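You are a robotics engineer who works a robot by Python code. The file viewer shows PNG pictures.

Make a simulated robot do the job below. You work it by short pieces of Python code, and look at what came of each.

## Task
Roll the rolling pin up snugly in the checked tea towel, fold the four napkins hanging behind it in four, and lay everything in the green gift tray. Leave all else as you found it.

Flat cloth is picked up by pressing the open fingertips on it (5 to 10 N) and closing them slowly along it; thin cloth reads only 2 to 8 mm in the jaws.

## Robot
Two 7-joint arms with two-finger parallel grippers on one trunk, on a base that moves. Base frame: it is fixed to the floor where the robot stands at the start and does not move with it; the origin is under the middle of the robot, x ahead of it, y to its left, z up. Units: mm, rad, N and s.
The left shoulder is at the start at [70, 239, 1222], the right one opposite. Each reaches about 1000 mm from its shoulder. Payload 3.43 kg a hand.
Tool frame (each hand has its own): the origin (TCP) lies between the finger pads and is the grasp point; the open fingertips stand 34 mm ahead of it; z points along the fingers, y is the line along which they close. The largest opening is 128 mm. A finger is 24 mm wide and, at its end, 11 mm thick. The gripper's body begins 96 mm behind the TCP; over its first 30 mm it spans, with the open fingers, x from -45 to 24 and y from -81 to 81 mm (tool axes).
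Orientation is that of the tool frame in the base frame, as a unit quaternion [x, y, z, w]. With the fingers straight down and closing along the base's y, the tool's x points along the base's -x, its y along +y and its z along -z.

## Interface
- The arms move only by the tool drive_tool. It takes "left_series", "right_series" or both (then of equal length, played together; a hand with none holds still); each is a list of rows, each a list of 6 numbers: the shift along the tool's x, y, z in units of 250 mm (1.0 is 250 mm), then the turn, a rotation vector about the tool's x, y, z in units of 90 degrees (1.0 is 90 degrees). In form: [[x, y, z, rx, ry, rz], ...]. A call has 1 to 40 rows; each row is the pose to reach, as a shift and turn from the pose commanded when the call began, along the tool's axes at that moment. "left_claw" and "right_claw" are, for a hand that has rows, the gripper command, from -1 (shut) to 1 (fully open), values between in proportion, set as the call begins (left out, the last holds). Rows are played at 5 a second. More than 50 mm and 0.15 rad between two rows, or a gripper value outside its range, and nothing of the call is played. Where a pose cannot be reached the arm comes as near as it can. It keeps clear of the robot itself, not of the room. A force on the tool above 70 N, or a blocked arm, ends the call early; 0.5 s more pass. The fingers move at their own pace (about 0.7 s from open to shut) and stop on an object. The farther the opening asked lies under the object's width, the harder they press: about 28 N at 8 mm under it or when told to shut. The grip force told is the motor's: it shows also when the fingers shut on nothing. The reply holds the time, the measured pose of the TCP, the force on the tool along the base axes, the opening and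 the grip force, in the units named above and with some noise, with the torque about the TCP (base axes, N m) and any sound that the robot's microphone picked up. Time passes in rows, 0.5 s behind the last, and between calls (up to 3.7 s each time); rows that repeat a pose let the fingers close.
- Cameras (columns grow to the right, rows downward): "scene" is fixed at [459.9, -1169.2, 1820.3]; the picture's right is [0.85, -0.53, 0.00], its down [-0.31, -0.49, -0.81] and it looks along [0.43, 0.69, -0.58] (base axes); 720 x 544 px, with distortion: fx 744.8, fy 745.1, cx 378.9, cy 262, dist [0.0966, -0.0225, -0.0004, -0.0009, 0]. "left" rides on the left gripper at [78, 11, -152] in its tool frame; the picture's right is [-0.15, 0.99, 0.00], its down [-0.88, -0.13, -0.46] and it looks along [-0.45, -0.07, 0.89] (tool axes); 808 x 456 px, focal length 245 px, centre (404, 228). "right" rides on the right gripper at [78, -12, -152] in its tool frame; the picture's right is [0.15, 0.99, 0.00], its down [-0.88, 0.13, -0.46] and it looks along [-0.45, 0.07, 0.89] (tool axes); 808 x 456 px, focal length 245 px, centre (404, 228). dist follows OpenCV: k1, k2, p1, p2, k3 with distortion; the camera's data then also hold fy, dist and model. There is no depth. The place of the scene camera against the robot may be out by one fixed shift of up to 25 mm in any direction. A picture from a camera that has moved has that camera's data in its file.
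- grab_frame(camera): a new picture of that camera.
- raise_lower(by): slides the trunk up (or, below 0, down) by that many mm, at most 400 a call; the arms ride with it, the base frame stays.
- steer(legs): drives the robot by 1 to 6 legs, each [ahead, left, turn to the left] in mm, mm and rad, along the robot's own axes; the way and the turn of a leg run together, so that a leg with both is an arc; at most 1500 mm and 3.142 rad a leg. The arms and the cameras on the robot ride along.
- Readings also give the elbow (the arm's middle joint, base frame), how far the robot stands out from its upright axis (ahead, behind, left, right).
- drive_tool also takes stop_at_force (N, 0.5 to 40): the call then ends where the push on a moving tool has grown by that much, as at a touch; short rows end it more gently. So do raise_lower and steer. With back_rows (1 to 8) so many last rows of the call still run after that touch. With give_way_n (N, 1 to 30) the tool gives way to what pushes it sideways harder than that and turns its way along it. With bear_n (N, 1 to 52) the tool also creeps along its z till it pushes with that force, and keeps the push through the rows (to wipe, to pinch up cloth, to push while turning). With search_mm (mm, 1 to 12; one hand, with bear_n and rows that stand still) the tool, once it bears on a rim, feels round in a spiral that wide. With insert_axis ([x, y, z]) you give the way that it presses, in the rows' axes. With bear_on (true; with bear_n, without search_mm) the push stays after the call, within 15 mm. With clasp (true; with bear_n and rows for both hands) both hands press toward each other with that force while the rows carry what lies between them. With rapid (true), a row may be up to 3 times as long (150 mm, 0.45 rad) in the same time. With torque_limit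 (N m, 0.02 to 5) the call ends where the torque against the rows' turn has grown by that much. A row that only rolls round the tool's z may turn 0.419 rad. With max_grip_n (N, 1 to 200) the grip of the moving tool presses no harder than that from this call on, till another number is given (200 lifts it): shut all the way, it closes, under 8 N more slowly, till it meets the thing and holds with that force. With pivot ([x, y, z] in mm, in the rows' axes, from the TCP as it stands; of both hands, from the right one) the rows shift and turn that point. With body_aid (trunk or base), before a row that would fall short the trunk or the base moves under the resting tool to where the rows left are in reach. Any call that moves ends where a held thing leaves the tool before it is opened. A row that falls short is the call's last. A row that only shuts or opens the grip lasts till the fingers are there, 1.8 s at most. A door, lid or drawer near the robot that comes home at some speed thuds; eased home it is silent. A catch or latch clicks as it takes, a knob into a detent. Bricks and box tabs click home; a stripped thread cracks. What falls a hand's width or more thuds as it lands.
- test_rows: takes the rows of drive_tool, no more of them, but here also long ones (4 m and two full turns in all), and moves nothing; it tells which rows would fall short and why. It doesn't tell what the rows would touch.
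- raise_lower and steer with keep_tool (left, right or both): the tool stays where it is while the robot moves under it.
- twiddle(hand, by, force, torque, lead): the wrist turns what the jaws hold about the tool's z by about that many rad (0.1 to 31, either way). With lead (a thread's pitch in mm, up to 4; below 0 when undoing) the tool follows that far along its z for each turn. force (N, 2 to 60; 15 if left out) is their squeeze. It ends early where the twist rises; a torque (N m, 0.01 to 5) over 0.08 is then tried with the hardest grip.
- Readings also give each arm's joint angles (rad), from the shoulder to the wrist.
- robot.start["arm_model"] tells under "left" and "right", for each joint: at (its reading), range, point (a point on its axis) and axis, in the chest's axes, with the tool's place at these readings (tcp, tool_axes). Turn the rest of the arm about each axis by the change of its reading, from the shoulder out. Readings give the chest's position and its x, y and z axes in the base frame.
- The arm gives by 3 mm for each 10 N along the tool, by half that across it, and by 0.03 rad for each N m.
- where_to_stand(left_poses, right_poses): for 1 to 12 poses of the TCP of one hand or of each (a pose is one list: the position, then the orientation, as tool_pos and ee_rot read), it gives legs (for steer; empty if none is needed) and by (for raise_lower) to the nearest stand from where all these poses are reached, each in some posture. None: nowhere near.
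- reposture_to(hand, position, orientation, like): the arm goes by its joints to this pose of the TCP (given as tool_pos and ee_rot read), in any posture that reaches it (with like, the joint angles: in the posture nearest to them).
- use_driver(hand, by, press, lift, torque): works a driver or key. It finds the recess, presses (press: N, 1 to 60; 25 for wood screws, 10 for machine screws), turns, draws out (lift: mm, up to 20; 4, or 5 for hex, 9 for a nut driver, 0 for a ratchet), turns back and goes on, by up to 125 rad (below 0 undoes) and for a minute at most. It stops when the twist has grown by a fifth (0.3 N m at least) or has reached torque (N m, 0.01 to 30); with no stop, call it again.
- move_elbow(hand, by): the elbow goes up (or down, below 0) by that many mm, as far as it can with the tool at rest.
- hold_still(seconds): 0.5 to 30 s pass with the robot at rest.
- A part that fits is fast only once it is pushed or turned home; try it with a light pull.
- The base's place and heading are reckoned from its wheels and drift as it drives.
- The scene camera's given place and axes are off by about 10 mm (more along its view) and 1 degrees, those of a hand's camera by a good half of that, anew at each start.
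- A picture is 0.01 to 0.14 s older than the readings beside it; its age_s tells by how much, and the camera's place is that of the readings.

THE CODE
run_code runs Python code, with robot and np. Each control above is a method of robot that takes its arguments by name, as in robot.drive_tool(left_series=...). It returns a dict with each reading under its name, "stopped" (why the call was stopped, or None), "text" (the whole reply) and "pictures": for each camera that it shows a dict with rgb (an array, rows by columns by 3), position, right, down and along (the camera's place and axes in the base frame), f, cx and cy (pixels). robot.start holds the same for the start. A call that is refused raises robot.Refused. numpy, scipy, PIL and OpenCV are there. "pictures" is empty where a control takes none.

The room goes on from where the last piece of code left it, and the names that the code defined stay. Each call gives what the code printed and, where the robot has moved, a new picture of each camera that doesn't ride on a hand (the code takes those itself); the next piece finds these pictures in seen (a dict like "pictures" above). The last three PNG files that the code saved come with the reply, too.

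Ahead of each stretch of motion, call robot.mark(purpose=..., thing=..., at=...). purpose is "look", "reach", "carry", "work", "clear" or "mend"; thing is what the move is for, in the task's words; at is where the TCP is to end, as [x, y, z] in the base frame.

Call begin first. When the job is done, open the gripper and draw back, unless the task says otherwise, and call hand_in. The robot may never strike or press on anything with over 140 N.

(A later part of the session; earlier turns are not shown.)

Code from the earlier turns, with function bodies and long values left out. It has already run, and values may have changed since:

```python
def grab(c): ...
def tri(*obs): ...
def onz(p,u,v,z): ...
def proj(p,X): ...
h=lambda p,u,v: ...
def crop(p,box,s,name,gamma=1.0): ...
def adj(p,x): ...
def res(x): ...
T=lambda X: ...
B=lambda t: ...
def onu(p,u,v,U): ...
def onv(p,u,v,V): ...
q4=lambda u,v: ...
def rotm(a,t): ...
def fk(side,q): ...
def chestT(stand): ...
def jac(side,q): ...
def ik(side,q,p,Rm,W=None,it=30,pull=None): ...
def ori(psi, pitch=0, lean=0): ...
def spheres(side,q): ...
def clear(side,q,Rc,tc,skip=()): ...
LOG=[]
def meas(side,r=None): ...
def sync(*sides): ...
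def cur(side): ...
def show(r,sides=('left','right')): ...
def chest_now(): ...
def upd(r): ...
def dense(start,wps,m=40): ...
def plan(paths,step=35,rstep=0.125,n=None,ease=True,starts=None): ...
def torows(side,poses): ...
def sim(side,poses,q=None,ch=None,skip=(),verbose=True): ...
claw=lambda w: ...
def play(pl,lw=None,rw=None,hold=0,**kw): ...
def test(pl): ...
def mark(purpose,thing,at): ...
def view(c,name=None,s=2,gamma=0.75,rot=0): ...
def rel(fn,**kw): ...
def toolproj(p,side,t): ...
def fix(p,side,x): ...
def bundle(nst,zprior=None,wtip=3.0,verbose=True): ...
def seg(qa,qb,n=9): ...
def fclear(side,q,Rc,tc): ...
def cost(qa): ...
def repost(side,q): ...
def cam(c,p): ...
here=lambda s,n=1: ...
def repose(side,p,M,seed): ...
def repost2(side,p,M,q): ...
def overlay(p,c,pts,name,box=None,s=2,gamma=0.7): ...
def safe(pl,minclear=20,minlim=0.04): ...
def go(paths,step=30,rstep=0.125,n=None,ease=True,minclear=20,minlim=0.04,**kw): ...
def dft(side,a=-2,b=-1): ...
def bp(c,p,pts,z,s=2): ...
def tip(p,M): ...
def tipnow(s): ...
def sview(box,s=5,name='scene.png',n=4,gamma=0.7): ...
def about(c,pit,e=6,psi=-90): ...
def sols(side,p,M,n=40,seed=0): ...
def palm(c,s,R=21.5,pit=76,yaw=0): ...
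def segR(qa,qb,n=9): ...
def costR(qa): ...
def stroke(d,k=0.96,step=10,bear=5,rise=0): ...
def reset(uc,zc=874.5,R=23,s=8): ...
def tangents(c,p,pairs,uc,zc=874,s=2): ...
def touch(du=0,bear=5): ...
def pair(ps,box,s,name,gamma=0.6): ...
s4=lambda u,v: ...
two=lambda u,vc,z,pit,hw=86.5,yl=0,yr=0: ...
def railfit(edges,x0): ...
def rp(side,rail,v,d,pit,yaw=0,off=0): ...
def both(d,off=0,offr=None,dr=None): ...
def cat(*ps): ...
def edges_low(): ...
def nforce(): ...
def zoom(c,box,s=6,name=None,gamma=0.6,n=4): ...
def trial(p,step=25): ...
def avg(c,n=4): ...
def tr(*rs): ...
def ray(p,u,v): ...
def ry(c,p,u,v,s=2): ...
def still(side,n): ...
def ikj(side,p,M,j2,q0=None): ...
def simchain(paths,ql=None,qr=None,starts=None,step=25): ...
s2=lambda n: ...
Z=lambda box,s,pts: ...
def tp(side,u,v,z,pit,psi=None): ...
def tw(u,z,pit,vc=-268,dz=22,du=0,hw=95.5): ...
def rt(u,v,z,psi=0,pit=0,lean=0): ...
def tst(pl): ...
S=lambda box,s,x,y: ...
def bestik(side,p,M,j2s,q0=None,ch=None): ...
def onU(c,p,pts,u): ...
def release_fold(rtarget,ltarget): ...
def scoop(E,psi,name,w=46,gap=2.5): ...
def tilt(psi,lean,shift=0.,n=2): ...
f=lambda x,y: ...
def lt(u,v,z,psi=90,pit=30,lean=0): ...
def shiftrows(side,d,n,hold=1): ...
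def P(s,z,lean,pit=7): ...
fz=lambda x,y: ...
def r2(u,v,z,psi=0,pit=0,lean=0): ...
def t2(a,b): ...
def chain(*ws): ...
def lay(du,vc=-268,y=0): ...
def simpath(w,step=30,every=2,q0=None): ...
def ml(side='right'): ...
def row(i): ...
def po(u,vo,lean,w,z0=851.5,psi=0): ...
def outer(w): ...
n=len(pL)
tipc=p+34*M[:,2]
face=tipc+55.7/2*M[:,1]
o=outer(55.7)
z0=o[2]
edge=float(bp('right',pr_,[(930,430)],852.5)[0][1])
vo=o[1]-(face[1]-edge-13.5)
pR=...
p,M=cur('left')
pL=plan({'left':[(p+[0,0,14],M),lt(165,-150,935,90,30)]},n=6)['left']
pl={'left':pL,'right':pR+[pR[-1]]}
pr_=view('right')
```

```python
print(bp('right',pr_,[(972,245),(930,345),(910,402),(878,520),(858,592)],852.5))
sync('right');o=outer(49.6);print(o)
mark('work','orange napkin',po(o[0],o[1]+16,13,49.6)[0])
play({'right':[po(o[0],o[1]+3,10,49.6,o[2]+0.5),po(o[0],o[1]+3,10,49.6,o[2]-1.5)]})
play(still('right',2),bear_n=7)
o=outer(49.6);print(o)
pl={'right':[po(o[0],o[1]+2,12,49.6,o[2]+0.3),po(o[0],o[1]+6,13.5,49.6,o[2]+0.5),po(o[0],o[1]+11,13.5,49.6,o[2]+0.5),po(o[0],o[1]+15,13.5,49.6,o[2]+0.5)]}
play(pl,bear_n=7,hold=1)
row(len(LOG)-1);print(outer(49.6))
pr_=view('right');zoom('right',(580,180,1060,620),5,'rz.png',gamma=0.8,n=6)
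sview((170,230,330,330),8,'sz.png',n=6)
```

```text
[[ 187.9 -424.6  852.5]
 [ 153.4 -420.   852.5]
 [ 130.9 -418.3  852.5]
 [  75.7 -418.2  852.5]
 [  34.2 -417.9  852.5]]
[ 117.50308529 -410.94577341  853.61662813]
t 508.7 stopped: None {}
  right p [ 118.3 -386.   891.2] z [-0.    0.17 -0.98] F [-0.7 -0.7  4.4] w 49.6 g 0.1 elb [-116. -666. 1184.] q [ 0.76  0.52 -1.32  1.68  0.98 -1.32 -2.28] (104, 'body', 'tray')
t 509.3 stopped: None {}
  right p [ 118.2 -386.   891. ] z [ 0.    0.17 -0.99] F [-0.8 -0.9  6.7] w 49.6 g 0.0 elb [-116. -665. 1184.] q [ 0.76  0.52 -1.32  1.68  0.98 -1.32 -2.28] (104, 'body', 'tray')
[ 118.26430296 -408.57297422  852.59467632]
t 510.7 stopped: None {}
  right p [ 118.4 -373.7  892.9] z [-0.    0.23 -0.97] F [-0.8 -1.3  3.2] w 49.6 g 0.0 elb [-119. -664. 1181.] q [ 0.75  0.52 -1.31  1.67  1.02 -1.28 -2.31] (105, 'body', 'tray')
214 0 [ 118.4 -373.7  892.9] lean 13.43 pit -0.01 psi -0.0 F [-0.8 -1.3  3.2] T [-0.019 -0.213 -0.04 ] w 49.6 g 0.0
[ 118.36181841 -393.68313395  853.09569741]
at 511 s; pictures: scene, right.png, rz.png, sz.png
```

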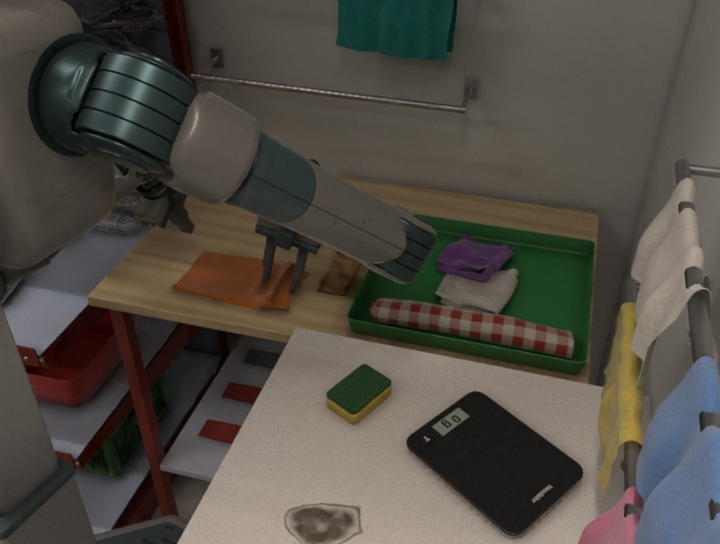

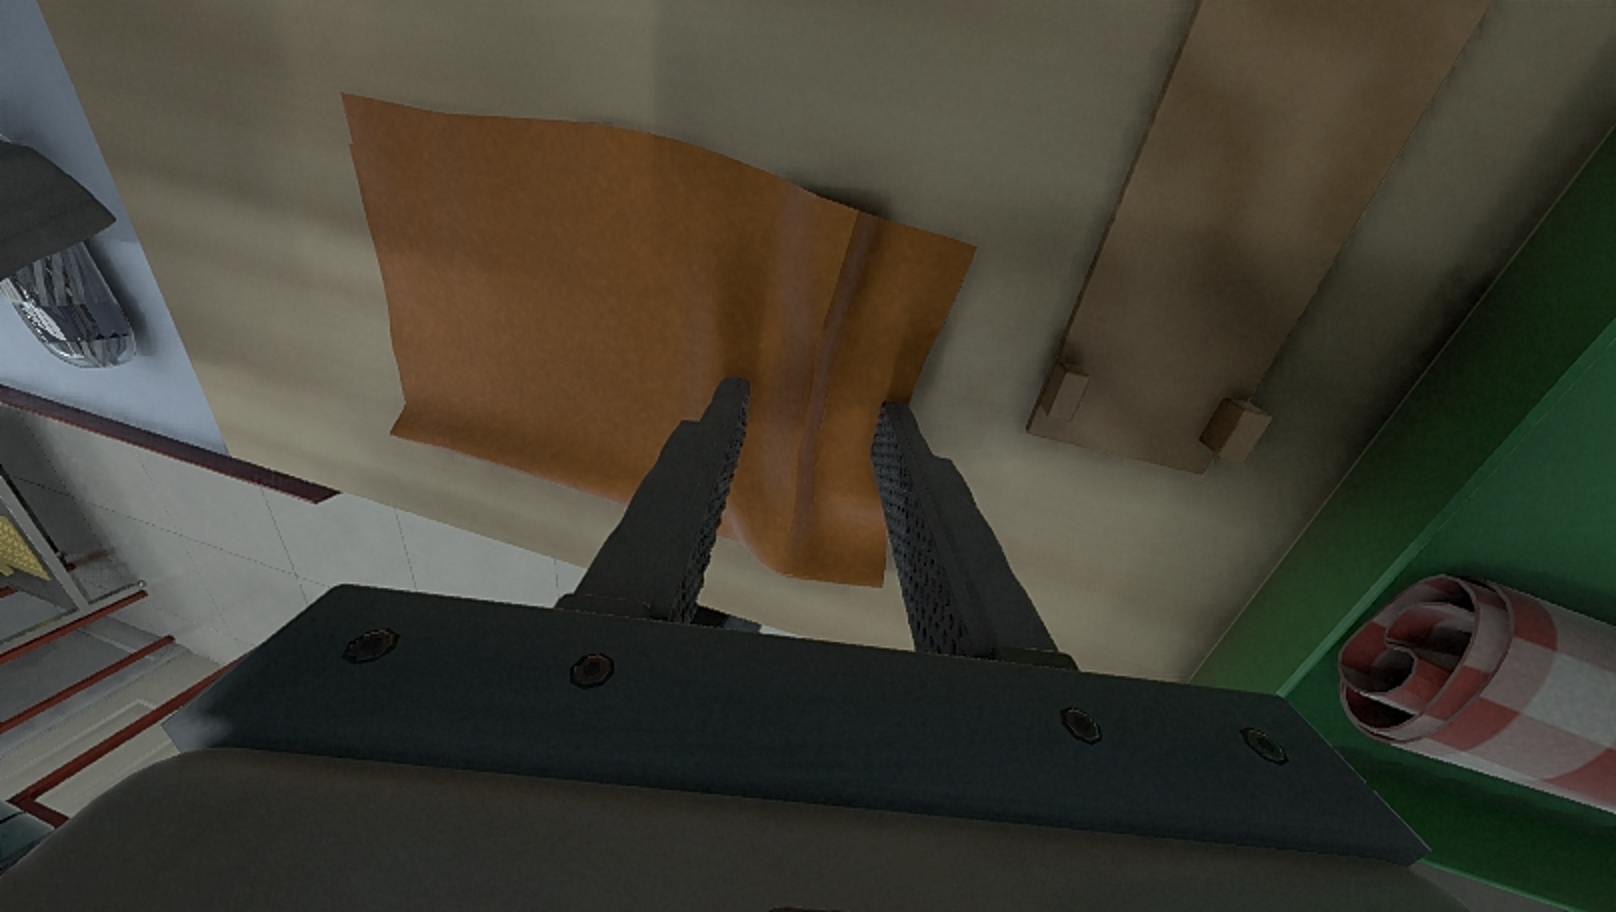

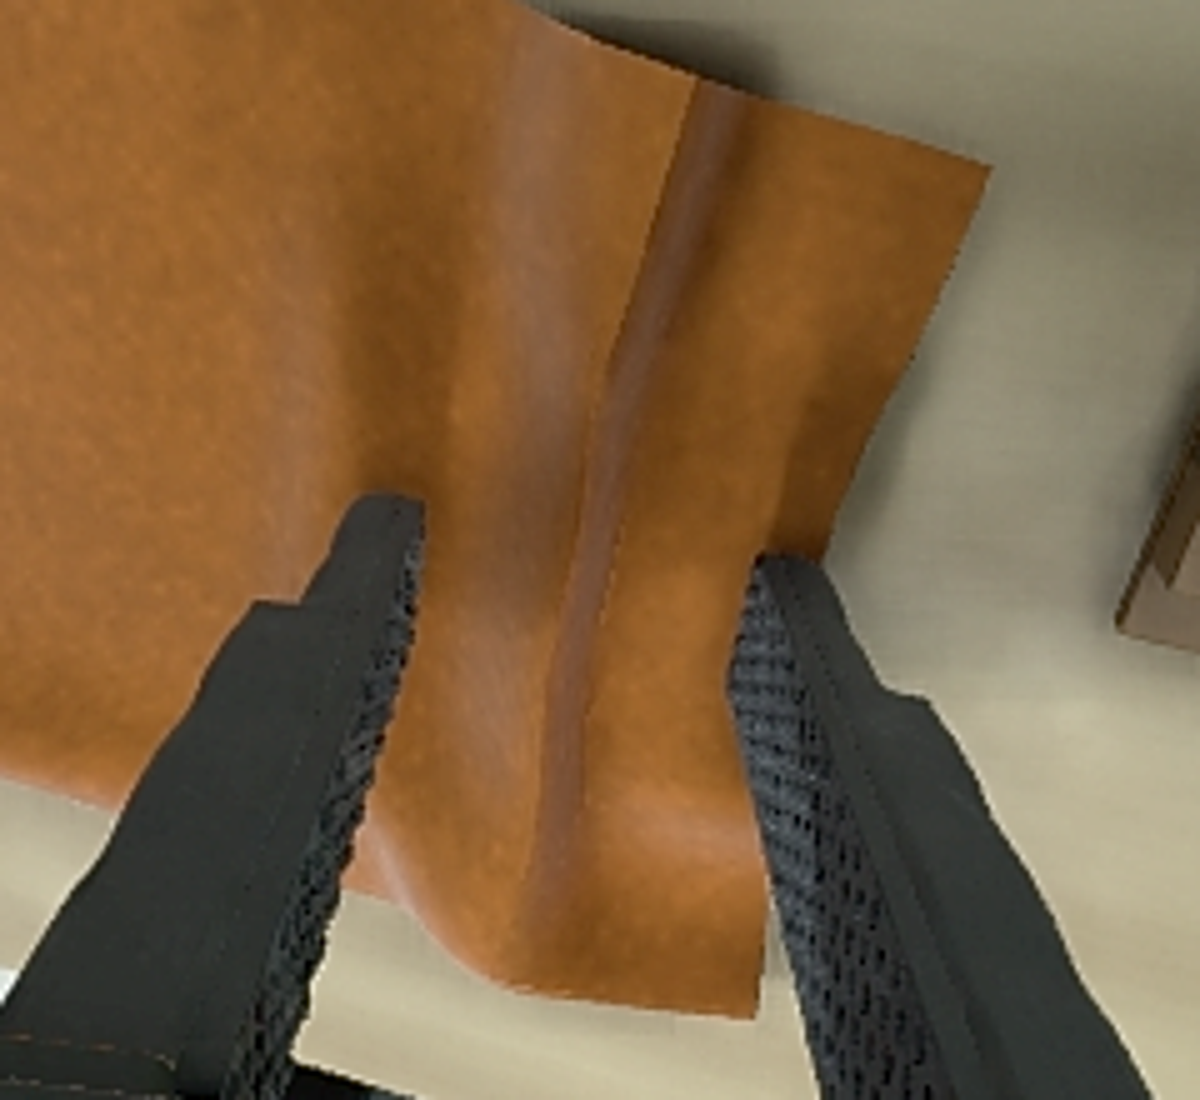

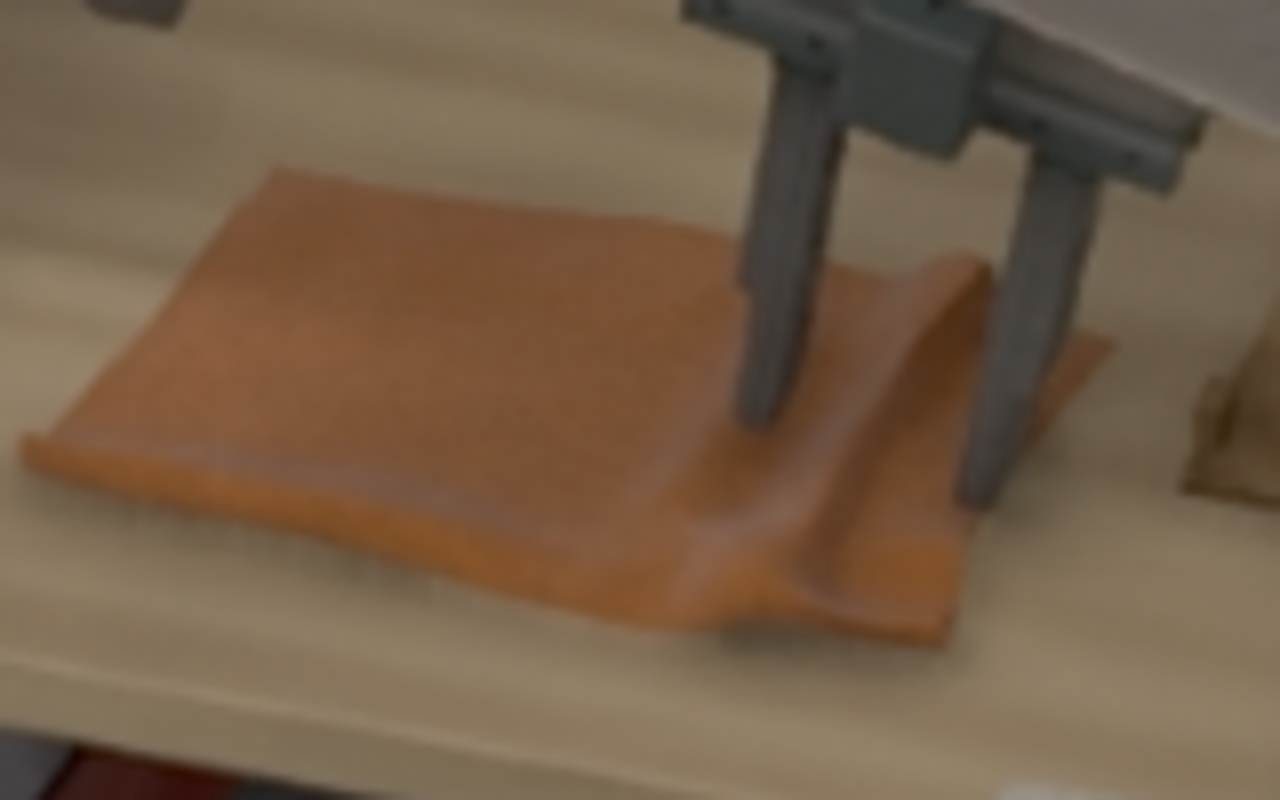

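```python
o=outer(49.6);z0=o[2]
pl={'right':[po(o[0],o[1],l,49.6,z0-dz) for l,dz in((10,0.4),(6,0.9),(2.5,1.4),(0.5,1.7),(-0.5,1.8))]}
play(pl,bear_n=10,hold=3)
row(len(LOG)-1);print(outer(49.6))
pr_=zoom('right',(580,180,1060,620),5,'rz.png',gamma=0.8,n=4)
sview((170,230,330,330),8,'sz.png',n=6)
```

```text
t 512.4 stopped: None {}
  right p [ 118.4 -363.6  885.6] z [ 0.   -0.01 -1.  ] F [-0.7 -1.8 10.1] w 49.7 g 0.9 elb [ -86. -627. 1179.] q [ 0.8   0.42 -1.41  1.66  0.85 -1.47 -2.15] (115, 'body', 'table')
215 0 [ 118.4 -363.6  885.6] lean -0.4 pit 0.09 psi 0.0 F [-0.7 -1.8 10.1] T [-0.034 -0.023 -0.02 ] w 49.7 g 0.9
[ 118.52657278 -392.64547529  851.8038424 ]
at 512 s; pictures: scene, rz.png, sz.png
```

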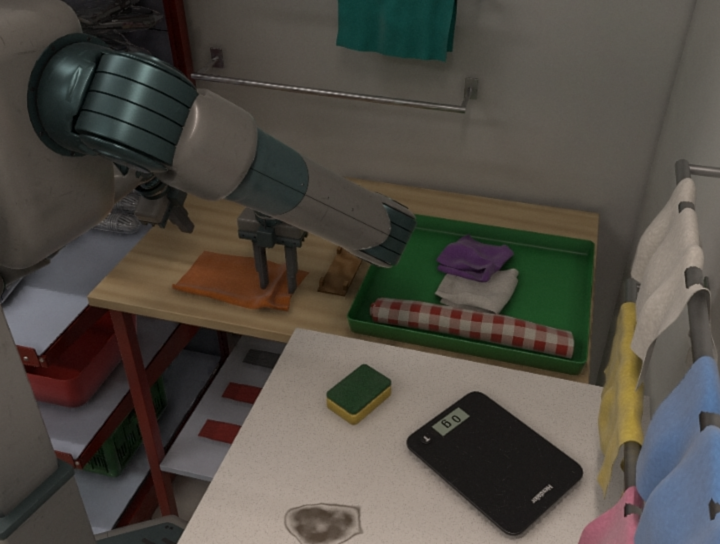

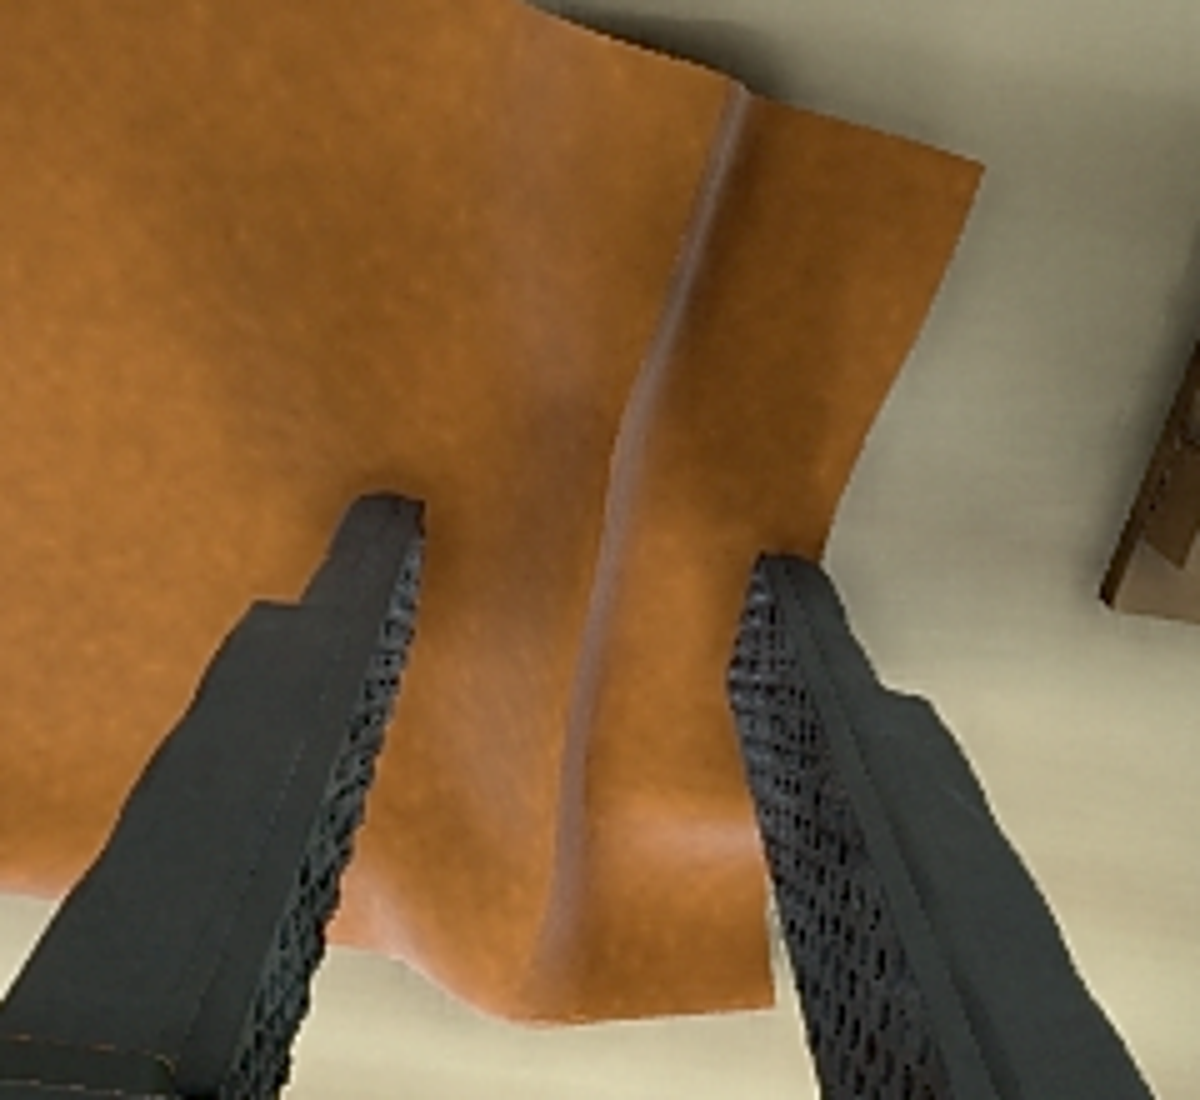

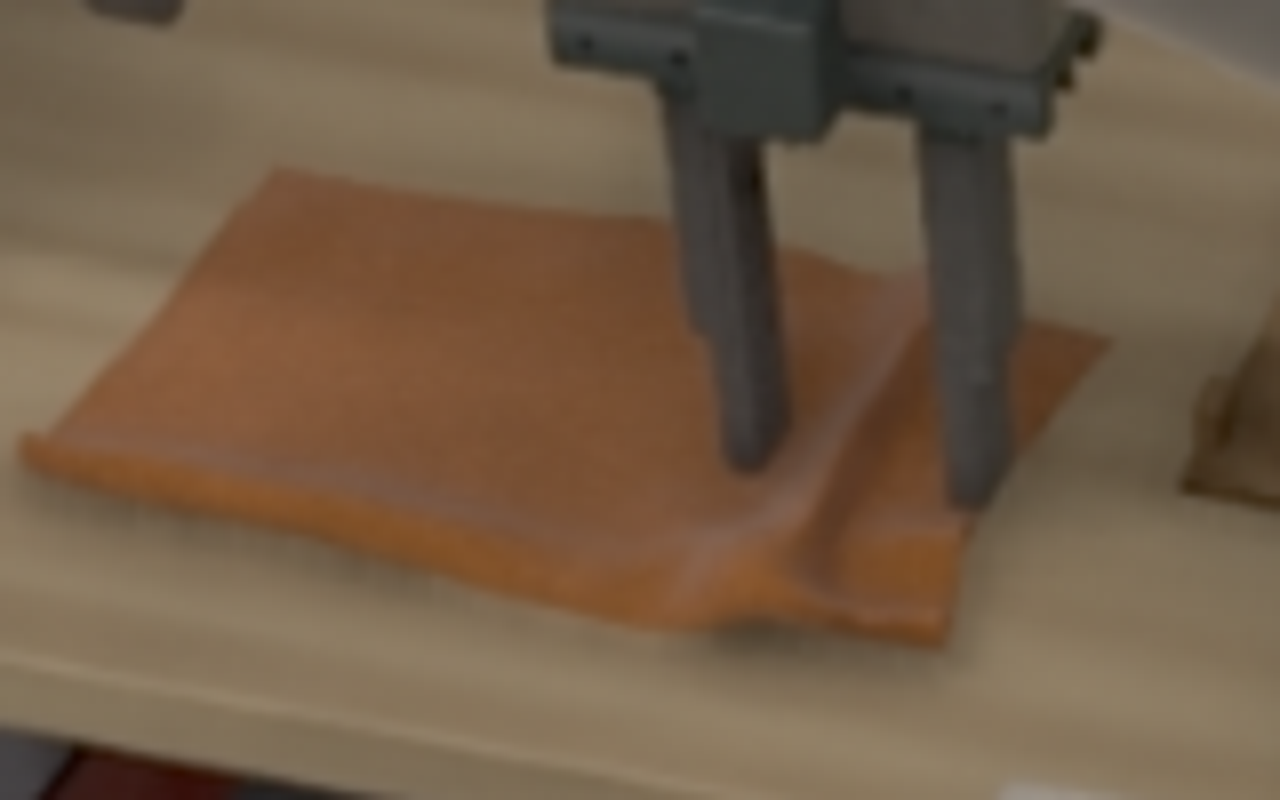

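```python
play(still('right',5),rw=0,bear_n=10,max_grip_n=40)
row(len(LOG)-1)
pr_=view('right')
sview((170,230,330,330),8,'sz.png',n=6)
```

```text
t 518.4 stopped: None {}
  right p [ 118.4 -362.3  885.6] z [ 0. -0. -1.] F [-0.3  1.1  9.7] w 3.8 g 7.9 elb [ -86. -627. 1179.] q [ 0.8   0.42 -1.41  1.66  0.85 -1.47 -2.14] (116, 'body', 'table')
216 0 [ 118.4 -362.3  885.6] lean -0.23 pit 0.28 psi 0.0 F [-0.3  1.1  9.7] T [ 0.115 -0.038  0.   ] w 3.8 g 7.9
at 518 s; pictures: scene, right.png, sz.png
```

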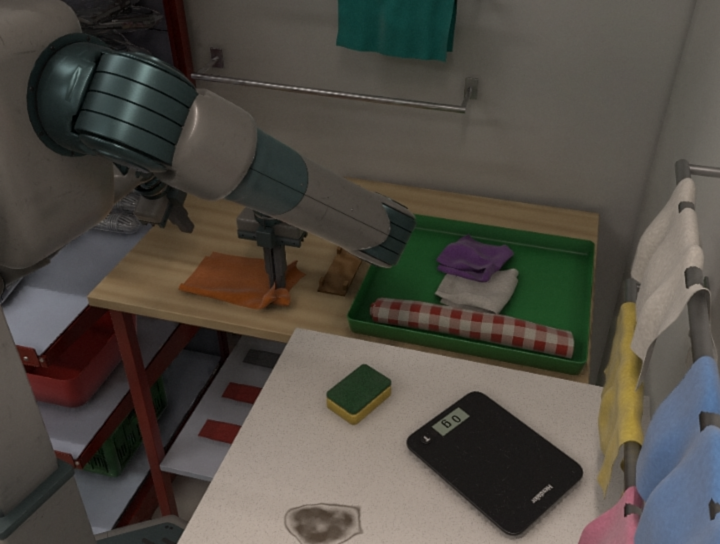

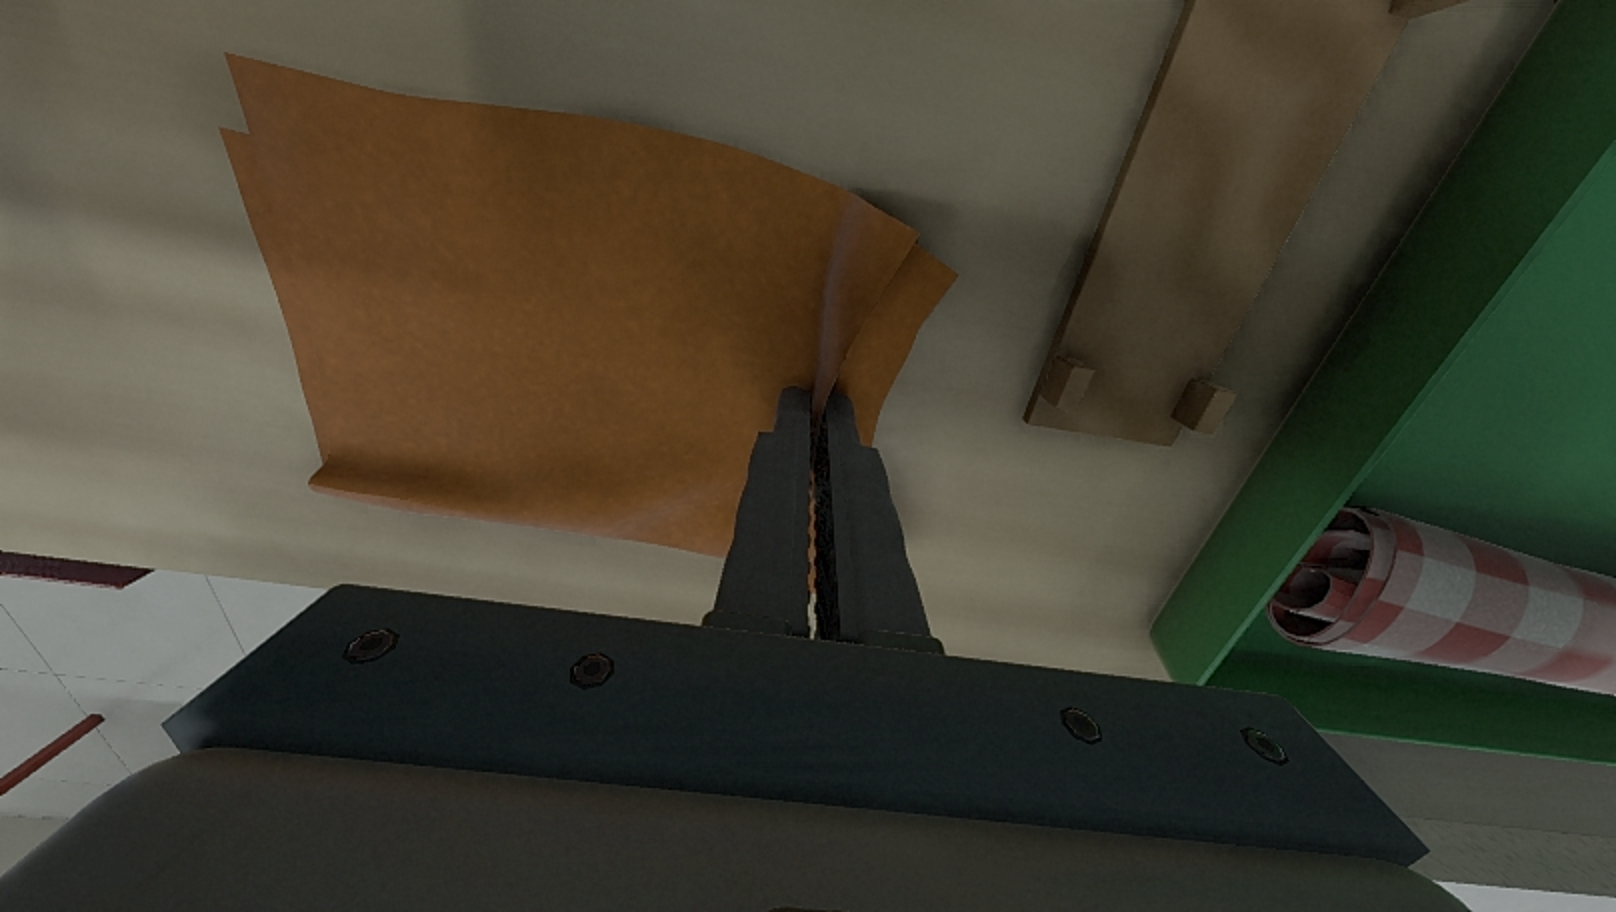

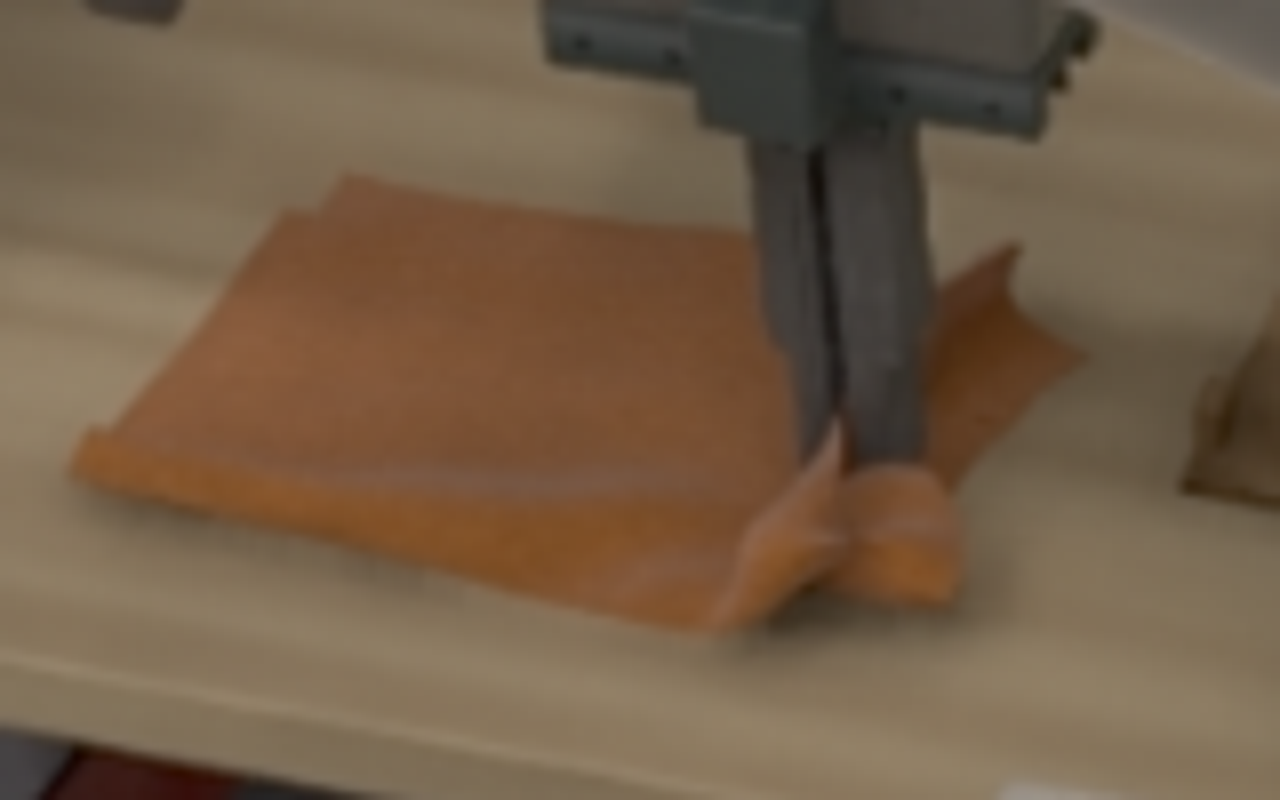

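```python
mark('carry','orange napkin',rt(150,-372,925,6,0,0)[0])
pl=plan({'right':[rt(120,-362,868,0,0,0),rt(150,-372,925,6,0,0)]},step=14)
pl['right']=[cur('right')]*2+list(pl['right'])
if safe(pl): play(pl,rw=0,max_grip_n=24)
pr_=view('right');pl_=view('left')
sview((160,200,360,330),7,'sz.png',n=6)
```

```text
sim right 9 q [ 0.92  0.43 -1.37  1.69  0.98 -1.55 -2.26] elb [ -59. -637. 1219.] err 0.0 lim 0.45 (113, 'body', 'table')
t 520.8 stopped: None {}
  right p [ 150.3 -373.3  955.4] z [-0. -0. -1.] F [-0.3  0.7 -0.3] w 2.5 g 28.2 elb [ -58. -639. 1218.] q [ 0.92  0.43 -1.37  1.7   0.98 -1.56 -2.26] (183, 'body', 'tray')
at 521 s; pictures: scene, right.png, left.png, sz.png
```

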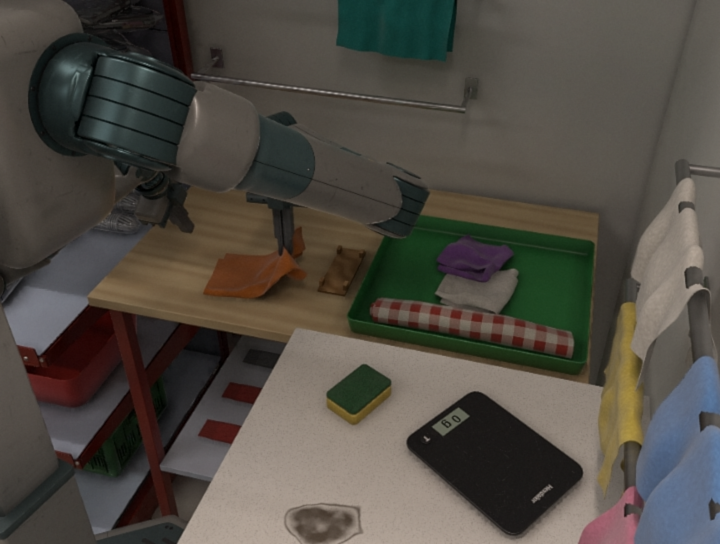

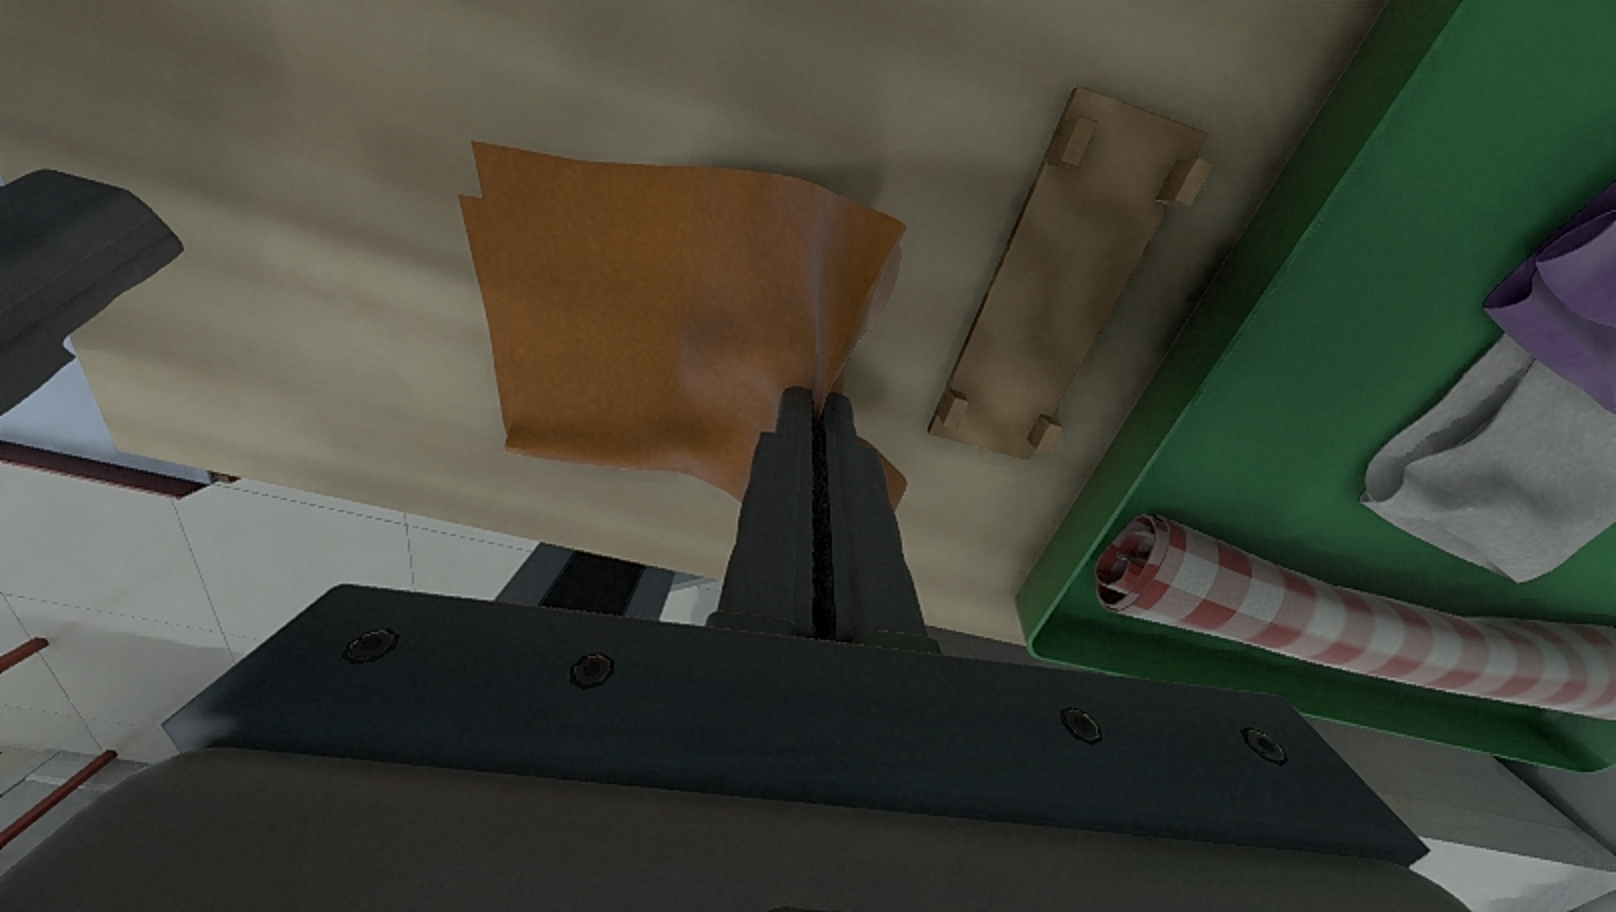

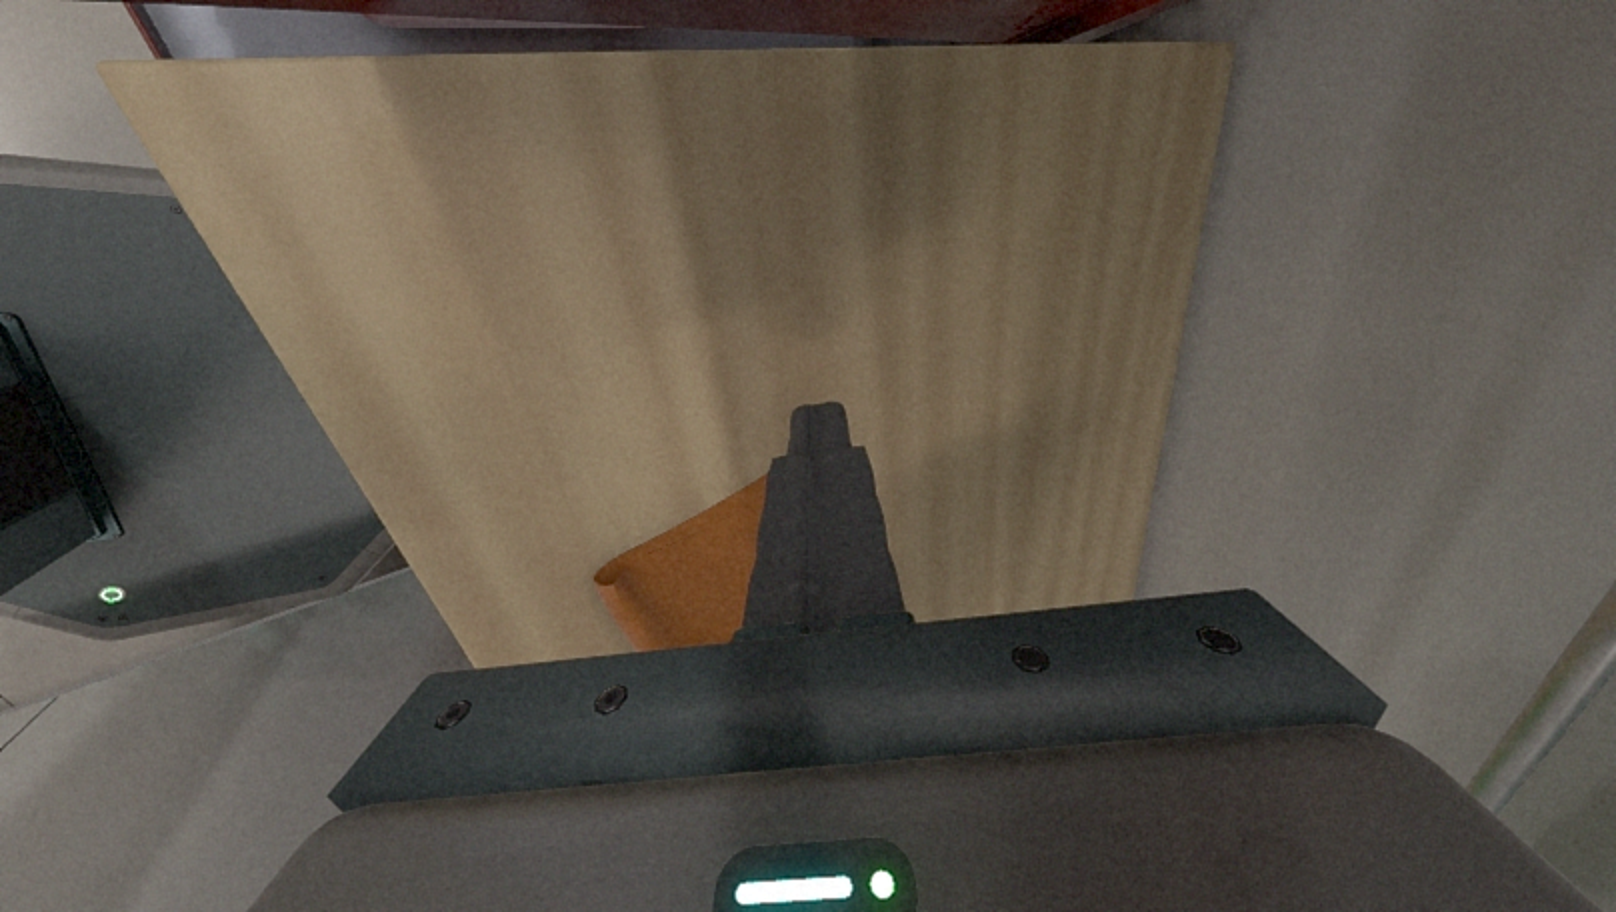

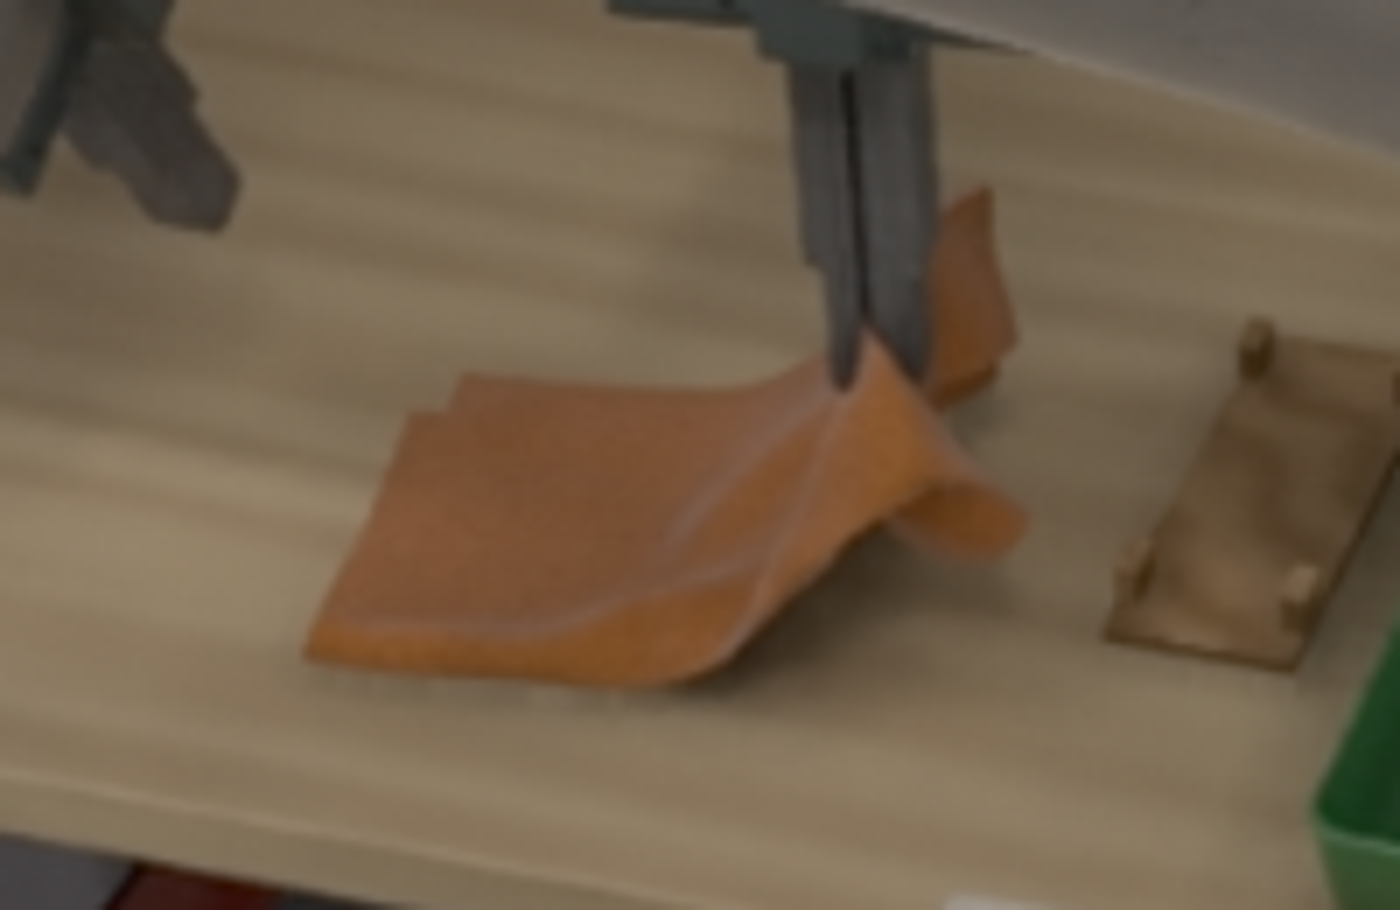

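```python
for pit in (8,14,20):
  for lean in (-15,-26):
    w={'right':[rt(230,-382,958,14,pit*0.3,0),rt(300,-425,982,14,pit*0.7,lean*0.1),rt(320,-515,995,6,pit*0.9,lean*0.4),rt(322,-690,988,0,pit,lean),rt(324,-670,930,0,pit,lean*0.5-14),rt(326,-640,900,0,pit,-30),rt(328,-595,878,0,pit,-34)]}
    pl=plan(w,step=25);print(pit,lean,end=' ');sim('right',pl['right'],skip=('napk','tray','table'))
    print('   ',tst({'right':pl['right'][:40]})[:200])
```

```text
8 -15  sim right 25 q [ 1.04  0.18 -1.53  0.79  0.62 -1.37 -2.47] elb [   8. -547. 1242.] err 0 lim 0.24 (152, 'up', 'rwall')
    every row is in reach
8 -26  sim right 25 q [ 1.04  0.18 -1.54  0.79  0.63 -1.37 -2.47] elb [   8. -547. 1243.] err 0 lim 0.35 (169, 'up', 'rwall')
    every row is in reach
14 -15  sim right 25 q [ 1.    0.24 -1.5   0.93  0.52 -1.37 -2.36] elb [  -8. -571. 1232.] err 0 lim 0.33 (133, 'up', 'rwall')
    every row is in reach
14 -26  sim right 25 q [ 1.01  0.24 -1.52  0.93  0.53 -1.36 -2.35] elb [  -7. -571. 1234.] err 0 lim 0.41 (151, 'up', 'rwall')
    every row is in reach
20 -15  sim right 25 q [ 0.96  0.29 -1.47  1.03  0.41 -1.36 -2.26] elb [ -25. -588. 1221.] err 0 lim 0.42 (118, 'up', 'rwall')
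    every row is in reach
20 -26  sim right 25 q [ 0.97  0.29 -1.49  1.03  0.42 -1.35 -2.25] elb [ -23. -588. 1223.] err 0 lim 0.45 (136, 'up', 'rwall')
    every row is in reach
at 521 s; pictures: scene
```

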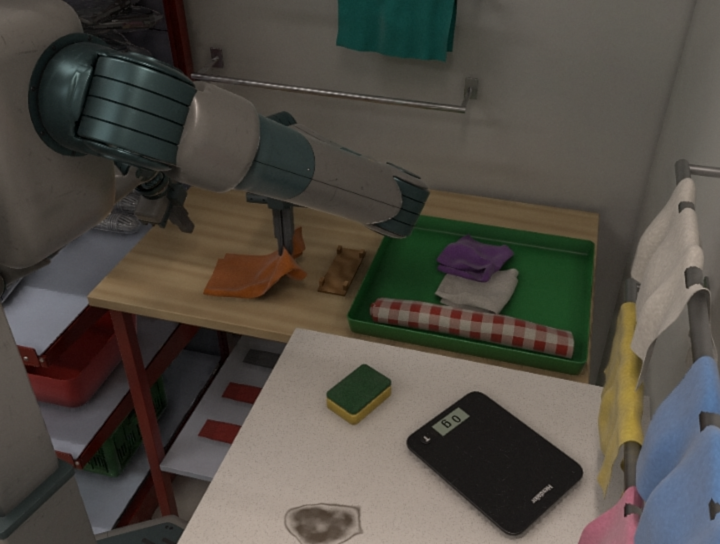

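```python
w={'right':[rt(232,-380,958,14,1,0),rt(302,-415,980,15,3,-2),rt(324,-490,992,7,4,-7),rt(322,-570,995,2,5,-14)]}
mark('carry','orange napkin',w['right'][-1][0])
go(w,step=22,rw=0,max_grip_n=24)
pr_=view('right')
sview((230,150,500,320),5,'sz.png',n=6)
```

```text
sim right 16 q [ 1.17  0.41 -1.37  1.16  0.96 -1.51 -2.63] elb [  -6. -641. 1305.] err 0.0 lim 0.3 (186, 'body', 'tray')
t 524.7 stopped: None {}
  right p [ 320.3 -563.4 1023.2] z [ 0.08 -0.24 -0.97] F [ 0.   0.  -0.1] w 2.5 g 28.0 elb [  -7. -644. 1303.] q [ 1.16  0.41 -1.36  1.18  0.96 -1.52 -2.63] (82, 'cam', 'napk')
at 525 s; pictures: scene, right.png, sz.png
```

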